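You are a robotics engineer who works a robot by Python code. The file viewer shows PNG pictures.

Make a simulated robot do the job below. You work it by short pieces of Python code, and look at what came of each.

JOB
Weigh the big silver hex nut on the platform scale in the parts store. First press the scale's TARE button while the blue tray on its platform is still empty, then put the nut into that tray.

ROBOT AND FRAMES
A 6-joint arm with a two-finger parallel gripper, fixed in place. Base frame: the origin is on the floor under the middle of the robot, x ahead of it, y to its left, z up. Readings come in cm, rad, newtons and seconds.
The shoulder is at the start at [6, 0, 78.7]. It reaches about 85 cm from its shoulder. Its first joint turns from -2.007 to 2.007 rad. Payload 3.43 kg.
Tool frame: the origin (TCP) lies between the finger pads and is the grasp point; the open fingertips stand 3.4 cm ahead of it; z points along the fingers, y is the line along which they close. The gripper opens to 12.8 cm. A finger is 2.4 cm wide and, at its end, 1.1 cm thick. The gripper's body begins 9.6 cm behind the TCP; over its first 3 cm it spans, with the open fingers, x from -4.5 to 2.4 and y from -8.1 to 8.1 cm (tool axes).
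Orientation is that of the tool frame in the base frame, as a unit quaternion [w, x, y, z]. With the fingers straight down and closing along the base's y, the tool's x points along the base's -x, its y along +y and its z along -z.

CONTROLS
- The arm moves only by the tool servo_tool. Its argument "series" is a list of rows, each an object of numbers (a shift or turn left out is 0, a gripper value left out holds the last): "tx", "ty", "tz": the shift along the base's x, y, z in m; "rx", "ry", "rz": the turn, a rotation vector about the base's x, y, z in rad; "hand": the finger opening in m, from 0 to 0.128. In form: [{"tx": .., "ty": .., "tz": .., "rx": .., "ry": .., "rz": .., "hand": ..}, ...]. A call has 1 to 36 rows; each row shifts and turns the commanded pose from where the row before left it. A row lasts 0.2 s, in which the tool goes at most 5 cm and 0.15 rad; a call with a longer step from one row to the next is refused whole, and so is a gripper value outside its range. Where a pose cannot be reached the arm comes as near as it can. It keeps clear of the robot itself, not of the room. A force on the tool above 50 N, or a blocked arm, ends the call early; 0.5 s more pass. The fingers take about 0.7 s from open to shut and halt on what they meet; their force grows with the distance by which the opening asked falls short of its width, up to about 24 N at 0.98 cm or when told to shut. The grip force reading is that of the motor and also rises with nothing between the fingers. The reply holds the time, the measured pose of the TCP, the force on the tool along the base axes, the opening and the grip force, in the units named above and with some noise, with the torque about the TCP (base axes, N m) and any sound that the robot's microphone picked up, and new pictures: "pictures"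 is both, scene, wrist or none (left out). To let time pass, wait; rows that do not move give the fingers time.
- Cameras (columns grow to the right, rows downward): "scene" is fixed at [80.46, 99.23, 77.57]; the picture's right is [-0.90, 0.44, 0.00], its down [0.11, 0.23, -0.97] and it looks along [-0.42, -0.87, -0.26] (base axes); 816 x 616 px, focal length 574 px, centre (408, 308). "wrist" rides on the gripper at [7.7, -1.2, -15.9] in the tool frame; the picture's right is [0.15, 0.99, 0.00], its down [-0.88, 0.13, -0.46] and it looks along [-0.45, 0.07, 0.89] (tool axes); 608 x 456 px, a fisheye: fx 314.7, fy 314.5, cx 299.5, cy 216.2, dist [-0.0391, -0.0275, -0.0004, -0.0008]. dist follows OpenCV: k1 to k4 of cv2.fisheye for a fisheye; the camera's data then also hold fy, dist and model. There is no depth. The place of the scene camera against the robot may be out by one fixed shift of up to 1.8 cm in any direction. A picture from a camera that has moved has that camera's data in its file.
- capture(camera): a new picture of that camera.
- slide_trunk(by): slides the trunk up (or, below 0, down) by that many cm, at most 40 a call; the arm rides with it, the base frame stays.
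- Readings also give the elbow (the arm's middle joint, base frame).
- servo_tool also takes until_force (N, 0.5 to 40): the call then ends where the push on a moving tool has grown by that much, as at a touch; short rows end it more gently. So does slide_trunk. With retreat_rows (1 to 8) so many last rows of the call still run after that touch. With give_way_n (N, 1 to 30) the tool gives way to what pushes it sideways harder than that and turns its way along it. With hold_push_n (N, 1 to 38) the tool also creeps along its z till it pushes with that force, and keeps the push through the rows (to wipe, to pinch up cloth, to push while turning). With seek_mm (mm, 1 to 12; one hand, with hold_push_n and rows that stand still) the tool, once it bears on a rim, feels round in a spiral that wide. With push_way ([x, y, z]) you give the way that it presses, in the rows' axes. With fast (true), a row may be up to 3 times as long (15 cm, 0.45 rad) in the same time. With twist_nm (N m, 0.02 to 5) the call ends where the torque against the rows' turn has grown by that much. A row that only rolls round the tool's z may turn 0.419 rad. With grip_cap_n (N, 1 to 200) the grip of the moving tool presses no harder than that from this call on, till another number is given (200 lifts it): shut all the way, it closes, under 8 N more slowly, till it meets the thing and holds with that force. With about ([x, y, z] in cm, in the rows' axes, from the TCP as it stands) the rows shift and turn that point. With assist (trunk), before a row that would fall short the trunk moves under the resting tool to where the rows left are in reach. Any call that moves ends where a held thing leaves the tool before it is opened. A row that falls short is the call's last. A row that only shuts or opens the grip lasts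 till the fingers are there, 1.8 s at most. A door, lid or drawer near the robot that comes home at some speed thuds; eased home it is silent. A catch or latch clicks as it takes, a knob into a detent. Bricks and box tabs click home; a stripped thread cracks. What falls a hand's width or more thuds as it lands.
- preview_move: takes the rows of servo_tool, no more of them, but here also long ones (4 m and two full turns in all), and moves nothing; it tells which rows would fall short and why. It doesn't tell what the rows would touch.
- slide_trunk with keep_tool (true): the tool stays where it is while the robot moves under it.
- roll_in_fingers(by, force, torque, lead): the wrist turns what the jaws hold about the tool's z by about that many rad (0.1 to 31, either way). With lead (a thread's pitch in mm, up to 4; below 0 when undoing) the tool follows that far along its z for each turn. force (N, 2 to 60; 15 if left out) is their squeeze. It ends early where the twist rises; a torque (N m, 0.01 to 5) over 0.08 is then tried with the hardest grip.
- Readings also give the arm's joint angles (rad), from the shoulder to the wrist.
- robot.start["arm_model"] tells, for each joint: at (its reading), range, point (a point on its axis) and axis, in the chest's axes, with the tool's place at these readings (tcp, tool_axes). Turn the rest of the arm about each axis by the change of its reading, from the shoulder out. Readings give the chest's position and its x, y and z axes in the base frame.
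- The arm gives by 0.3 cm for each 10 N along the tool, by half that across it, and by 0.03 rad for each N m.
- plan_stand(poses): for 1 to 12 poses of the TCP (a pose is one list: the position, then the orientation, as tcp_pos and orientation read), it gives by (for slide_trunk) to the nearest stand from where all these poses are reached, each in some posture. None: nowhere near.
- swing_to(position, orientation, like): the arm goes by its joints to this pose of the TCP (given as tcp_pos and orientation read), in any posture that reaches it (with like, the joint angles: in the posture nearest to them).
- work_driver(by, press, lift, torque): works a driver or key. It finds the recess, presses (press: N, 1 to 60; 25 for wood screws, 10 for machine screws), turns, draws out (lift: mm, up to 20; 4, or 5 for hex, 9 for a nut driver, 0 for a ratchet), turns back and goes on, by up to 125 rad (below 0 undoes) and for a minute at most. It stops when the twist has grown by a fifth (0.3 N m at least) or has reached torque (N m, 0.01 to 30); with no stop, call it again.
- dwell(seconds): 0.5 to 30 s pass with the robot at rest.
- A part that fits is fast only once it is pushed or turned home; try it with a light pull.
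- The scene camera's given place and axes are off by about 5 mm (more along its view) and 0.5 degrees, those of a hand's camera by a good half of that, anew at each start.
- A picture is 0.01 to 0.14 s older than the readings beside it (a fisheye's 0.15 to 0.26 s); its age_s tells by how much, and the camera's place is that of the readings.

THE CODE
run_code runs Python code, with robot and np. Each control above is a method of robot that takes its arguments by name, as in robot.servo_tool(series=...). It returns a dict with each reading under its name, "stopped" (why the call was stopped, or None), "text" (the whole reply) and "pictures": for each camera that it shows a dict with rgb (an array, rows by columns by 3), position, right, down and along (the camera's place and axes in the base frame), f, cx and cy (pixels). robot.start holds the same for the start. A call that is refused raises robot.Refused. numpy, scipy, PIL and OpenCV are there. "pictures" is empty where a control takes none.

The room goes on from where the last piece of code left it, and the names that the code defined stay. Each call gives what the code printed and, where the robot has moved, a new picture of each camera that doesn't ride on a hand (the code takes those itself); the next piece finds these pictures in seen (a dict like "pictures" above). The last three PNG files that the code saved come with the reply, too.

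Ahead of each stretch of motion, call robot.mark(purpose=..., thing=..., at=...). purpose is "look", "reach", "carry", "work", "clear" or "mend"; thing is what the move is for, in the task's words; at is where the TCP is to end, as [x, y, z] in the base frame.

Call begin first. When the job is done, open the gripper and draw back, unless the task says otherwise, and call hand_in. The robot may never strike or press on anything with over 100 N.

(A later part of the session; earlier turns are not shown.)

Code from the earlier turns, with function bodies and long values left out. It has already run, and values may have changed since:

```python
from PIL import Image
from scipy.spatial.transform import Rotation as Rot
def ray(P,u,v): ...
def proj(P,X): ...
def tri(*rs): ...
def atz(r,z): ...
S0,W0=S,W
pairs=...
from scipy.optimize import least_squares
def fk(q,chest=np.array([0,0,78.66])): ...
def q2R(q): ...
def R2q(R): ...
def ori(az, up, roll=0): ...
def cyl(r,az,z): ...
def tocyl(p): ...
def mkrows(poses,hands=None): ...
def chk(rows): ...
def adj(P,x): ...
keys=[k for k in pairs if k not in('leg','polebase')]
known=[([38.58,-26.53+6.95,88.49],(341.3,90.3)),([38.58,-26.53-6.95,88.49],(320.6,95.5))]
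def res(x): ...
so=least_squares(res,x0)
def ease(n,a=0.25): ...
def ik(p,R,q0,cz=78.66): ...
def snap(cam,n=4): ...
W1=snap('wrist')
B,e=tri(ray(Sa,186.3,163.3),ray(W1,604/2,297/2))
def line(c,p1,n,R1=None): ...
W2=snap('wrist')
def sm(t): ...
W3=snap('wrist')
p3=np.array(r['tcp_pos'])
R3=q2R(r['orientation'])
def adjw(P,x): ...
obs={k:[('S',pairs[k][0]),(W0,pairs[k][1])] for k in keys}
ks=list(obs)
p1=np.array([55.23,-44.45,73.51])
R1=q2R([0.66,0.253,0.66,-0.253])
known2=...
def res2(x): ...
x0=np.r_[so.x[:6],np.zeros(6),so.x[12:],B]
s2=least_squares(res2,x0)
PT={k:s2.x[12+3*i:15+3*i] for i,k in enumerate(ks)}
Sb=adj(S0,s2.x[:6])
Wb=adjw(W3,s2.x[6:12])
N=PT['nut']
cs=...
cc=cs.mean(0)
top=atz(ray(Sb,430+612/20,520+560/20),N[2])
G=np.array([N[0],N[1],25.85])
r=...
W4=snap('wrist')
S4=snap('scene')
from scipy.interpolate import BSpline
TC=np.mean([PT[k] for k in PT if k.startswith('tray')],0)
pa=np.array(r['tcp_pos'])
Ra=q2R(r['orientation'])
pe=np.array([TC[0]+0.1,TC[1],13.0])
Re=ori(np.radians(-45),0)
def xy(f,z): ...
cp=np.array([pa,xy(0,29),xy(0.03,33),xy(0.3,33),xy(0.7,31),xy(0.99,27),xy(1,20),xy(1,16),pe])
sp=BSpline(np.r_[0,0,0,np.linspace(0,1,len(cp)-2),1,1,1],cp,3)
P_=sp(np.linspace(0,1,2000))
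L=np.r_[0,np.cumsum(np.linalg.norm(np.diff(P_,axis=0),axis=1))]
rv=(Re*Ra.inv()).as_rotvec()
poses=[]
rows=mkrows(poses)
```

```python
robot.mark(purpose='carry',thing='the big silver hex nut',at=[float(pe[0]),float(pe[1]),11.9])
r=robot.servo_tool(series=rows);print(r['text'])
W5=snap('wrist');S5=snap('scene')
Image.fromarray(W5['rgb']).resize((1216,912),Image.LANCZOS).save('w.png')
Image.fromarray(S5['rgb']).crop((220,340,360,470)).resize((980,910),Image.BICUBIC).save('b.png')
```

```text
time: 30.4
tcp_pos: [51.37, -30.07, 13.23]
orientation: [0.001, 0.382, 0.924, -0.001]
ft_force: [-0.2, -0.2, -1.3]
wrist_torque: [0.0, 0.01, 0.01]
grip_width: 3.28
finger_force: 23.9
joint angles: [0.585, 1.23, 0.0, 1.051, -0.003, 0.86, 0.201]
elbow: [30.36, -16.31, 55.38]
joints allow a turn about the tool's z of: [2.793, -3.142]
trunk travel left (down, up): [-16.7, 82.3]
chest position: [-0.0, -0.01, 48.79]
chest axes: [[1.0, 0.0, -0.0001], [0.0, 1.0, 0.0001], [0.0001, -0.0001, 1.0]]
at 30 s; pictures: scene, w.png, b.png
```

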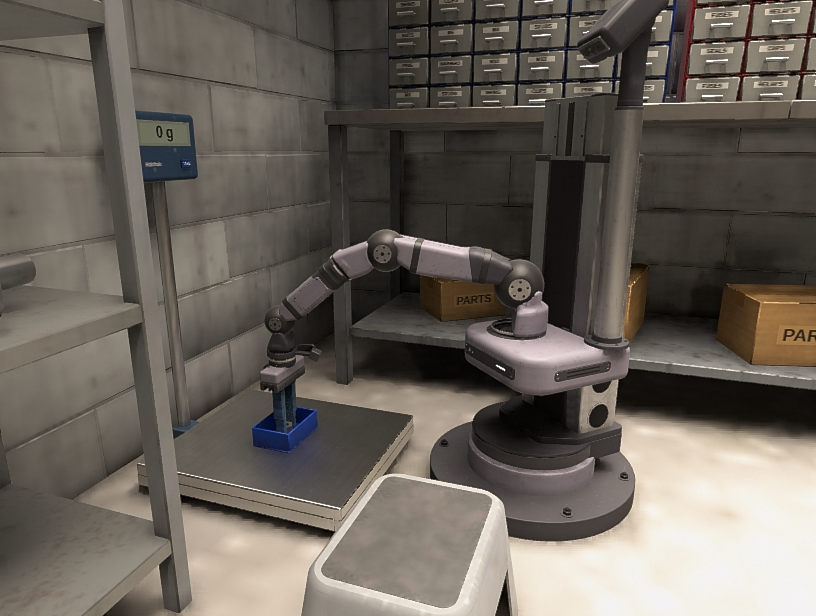

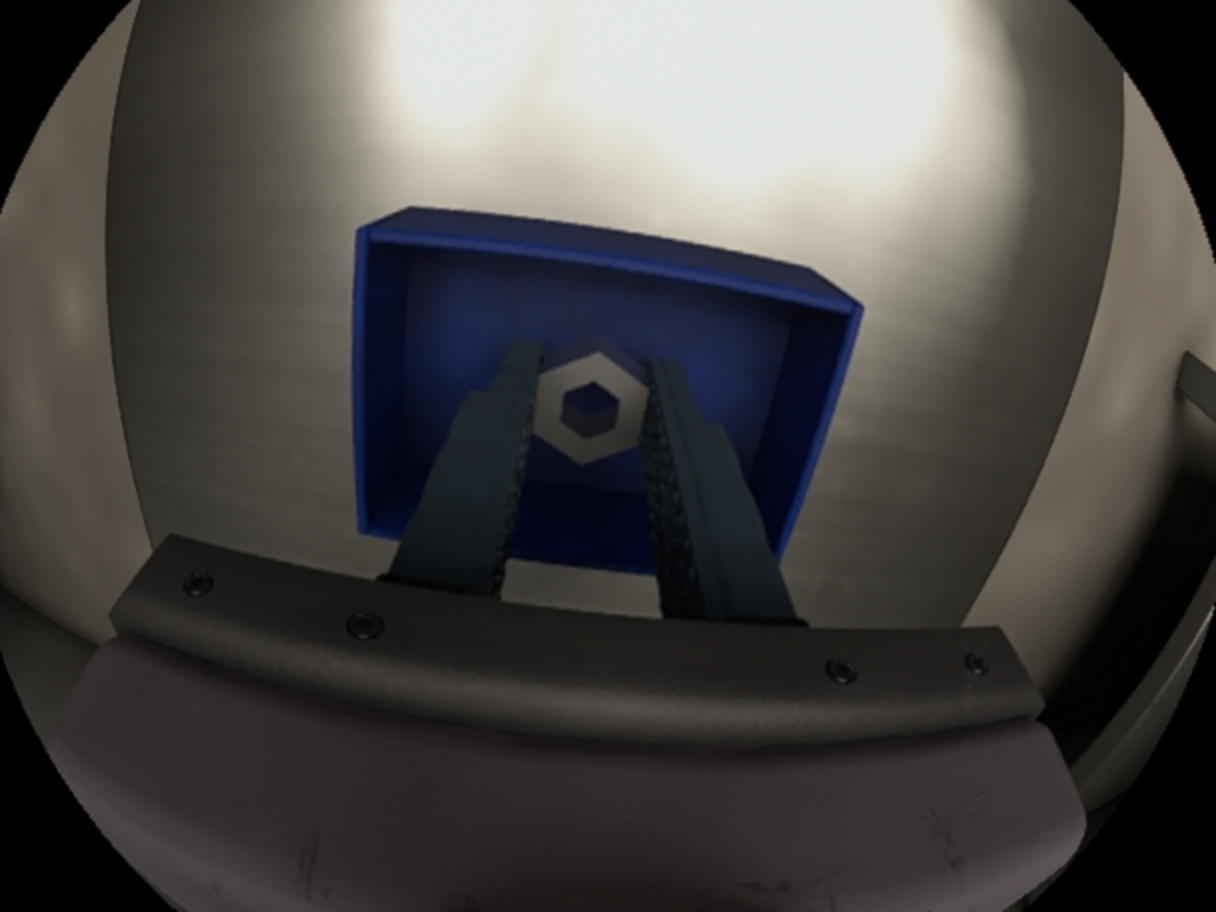

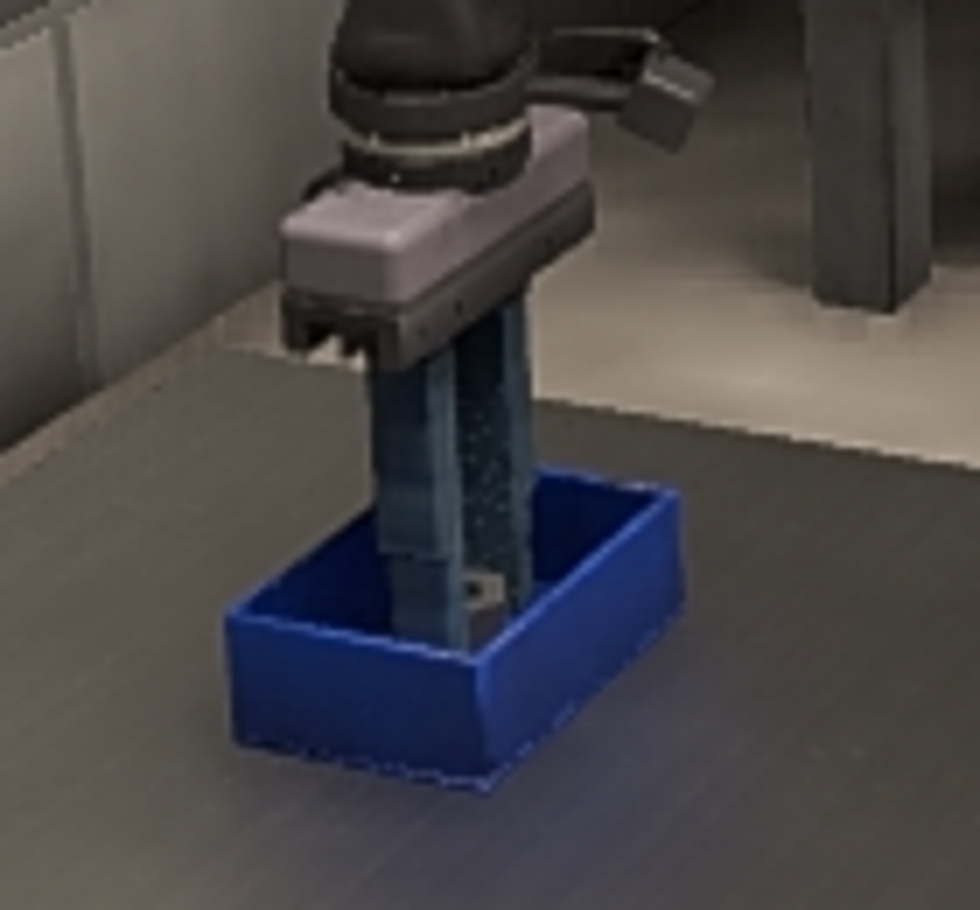

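```python
r=robot.servo_tool(series=[dict(tz=-0.003)]*2+[dict(tz=-0.0015)]*12,until_force=2.5);print(r['text'])
```

```text
time: 32.5
tcp_pos: [51.43, -30.08, 11.94]
orientation: [0.001, 0.382, 0.924, -0.001]
ft_force: [-0.6, -0.6, -0.3]
wrist_torque: [0.02, -0.01, -0.03]
grip_width: 3.28
finger_force: 24.5
joint angles: [0.581, 1.265, 0.0, 1.023, -0.003, 0.852, 0.202]
elbow: [30.34, -16.4, 54.19]
joints allow a turn about the tool's z of: [2.793, -3.142]
trunk travel left (down, up): [-16.7, 82.3]
chest position: [-0.0, -0.01, 48.79]
chest axes: [[1.0, 0.0, 0.0], [0.0, 1.0, 0.0], [0.0, 0.0, 1.0]]
stopped in row 8: the force on the tool changed by as much as was asked; the commanded pose now lies on the row's line, as far along as the tool got
at 33 s; pictures: scene
```

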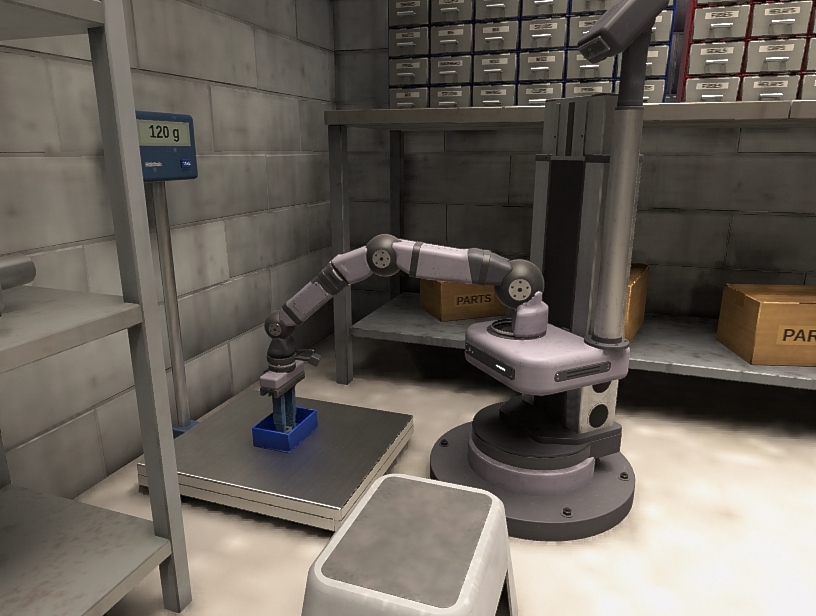

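```python
pa=np.array(r['tcp_pos']);Ra=q2R(r['orientation']);pe=pa+[0,0,20]
robot.mark(purpose='clear',thing='the big silver hex nut',at=[float(v) for v in pe])
r=robot.servo_tool(series=[dict(hand=0.058)]);print(r['text'])
if r['grip_width']>5 and not r['stopped']:
    rows=mkrows(line((pa,Ra),pe,10),[None]*5+[0.08,0.104,0.128,None,None]);chk(rows)
    r=robot.servo_tool(series=rows);print(r['text'])
    r=robot.dwell(seconds=1.5)
W6=snap('wrist');S6=snap('scene')
Image.fromarray(W6['rgb']).resize((1216,912),Image.LANCZOS).save('w.png')
Image.fromarray(S6['rgb']).crop((110,90,370,470)).resize((780,1140),Image.BICUBIC).save('b.png')
```

```text
time: 33.1
tcp_pos: [51.35, -30.07, 11.84]
orientation: [0.001, 0.382, 0.924, -0.001]
ft_force: [0.2, -0.6, 0.5]
mean force: [-0.32, 0.03, -0.08]
wrist_torque: [0.0, -0.03, -0.01]
grip_width: 5.78
finger_force: 0.1
joint angles: [0.585, 1.262, 0.0, 1.03, -0.003, 0.846, 0.201]
elbow: [30.37, -16.5, 54.29]
joints allow a turn about the tool's z of: [2.793, -3.142]
trunk travel left (down, up): [-16.7, 82.3]
chest position: [-0.0, -0.01, 48.79]
chest axes: [[1.0, 0.0, 0.0], [0.0, 1.0, 0.0], [0.0, 0.0, 1.0]]
10 rows; max step 0.026315789473684247 0.0
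time: 35.6
tcp_pos: [51.42, -30.08, 31.97]
orientation: [0.001, 0.382, 0.924, -0.002]
ft_force: [-0.4, -0.6, -0.6]
wrist_torque: [0.01, 0.01, 0.02]
grip_width: 12.81
finger_force: 0.1
joint angles: [0.583, 0.869, 0.0, 1.087, -0.003, 1.18, 0.201]
elbow: [26.79, -13.72, 65.18]
joints allow a turn about the tool's z of: [2.793, -3.142]
trunk travel left (down, up): [-16.7, 82.3]
chest position: [-0.0, -0.01, 48.79]
chest axes: [[1.0, 0.0, 0.0], [0.0, 1.0, 0.0], [0.0, 0.0, 1.0]]
at 37 s; pictures: scene, w.png, b.png
```

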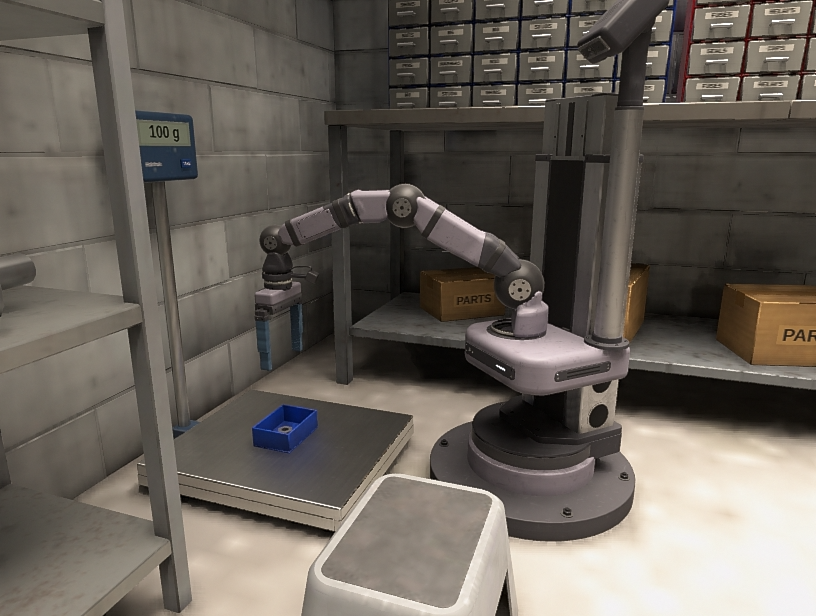

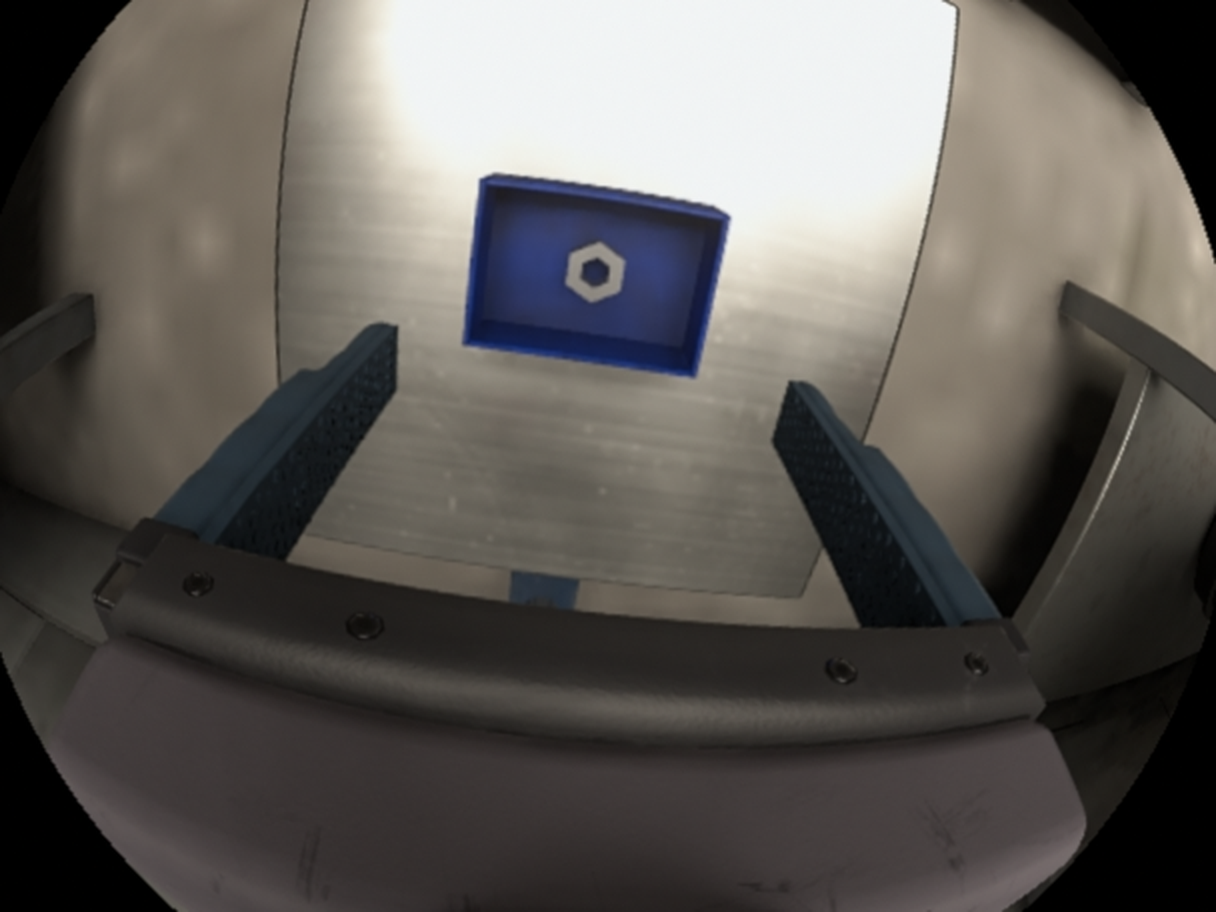

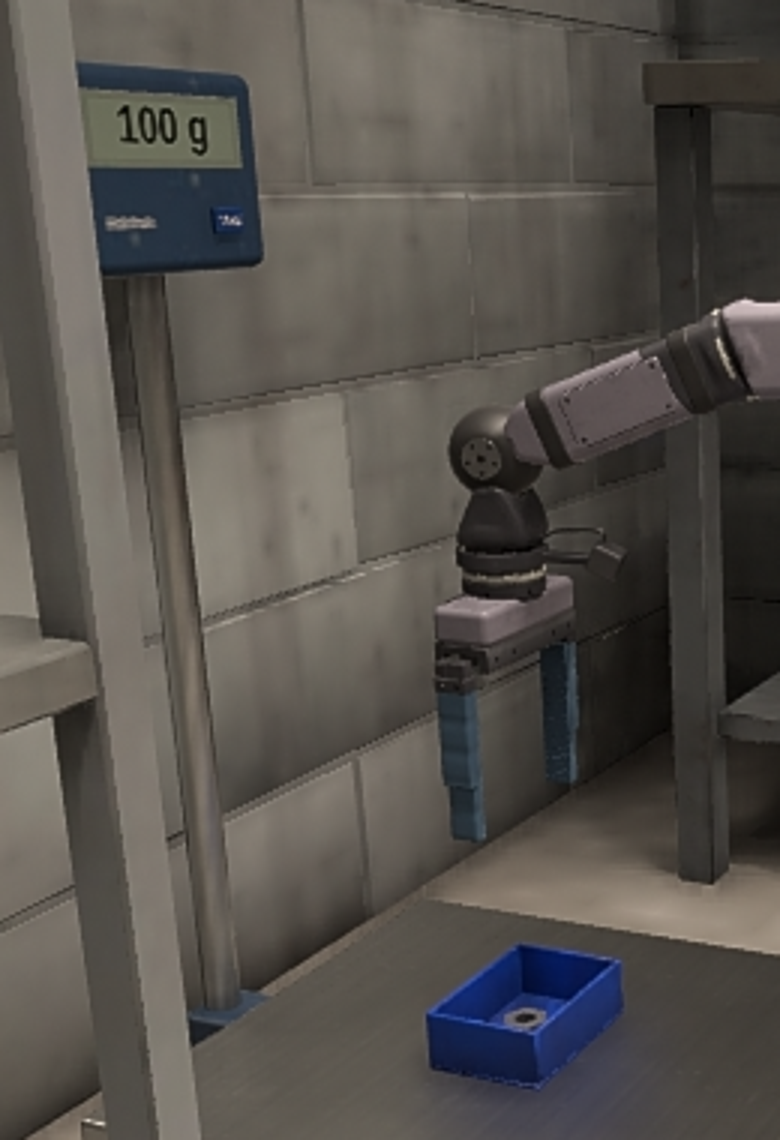

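Request:
hand_in()

```text
Handed in.
```

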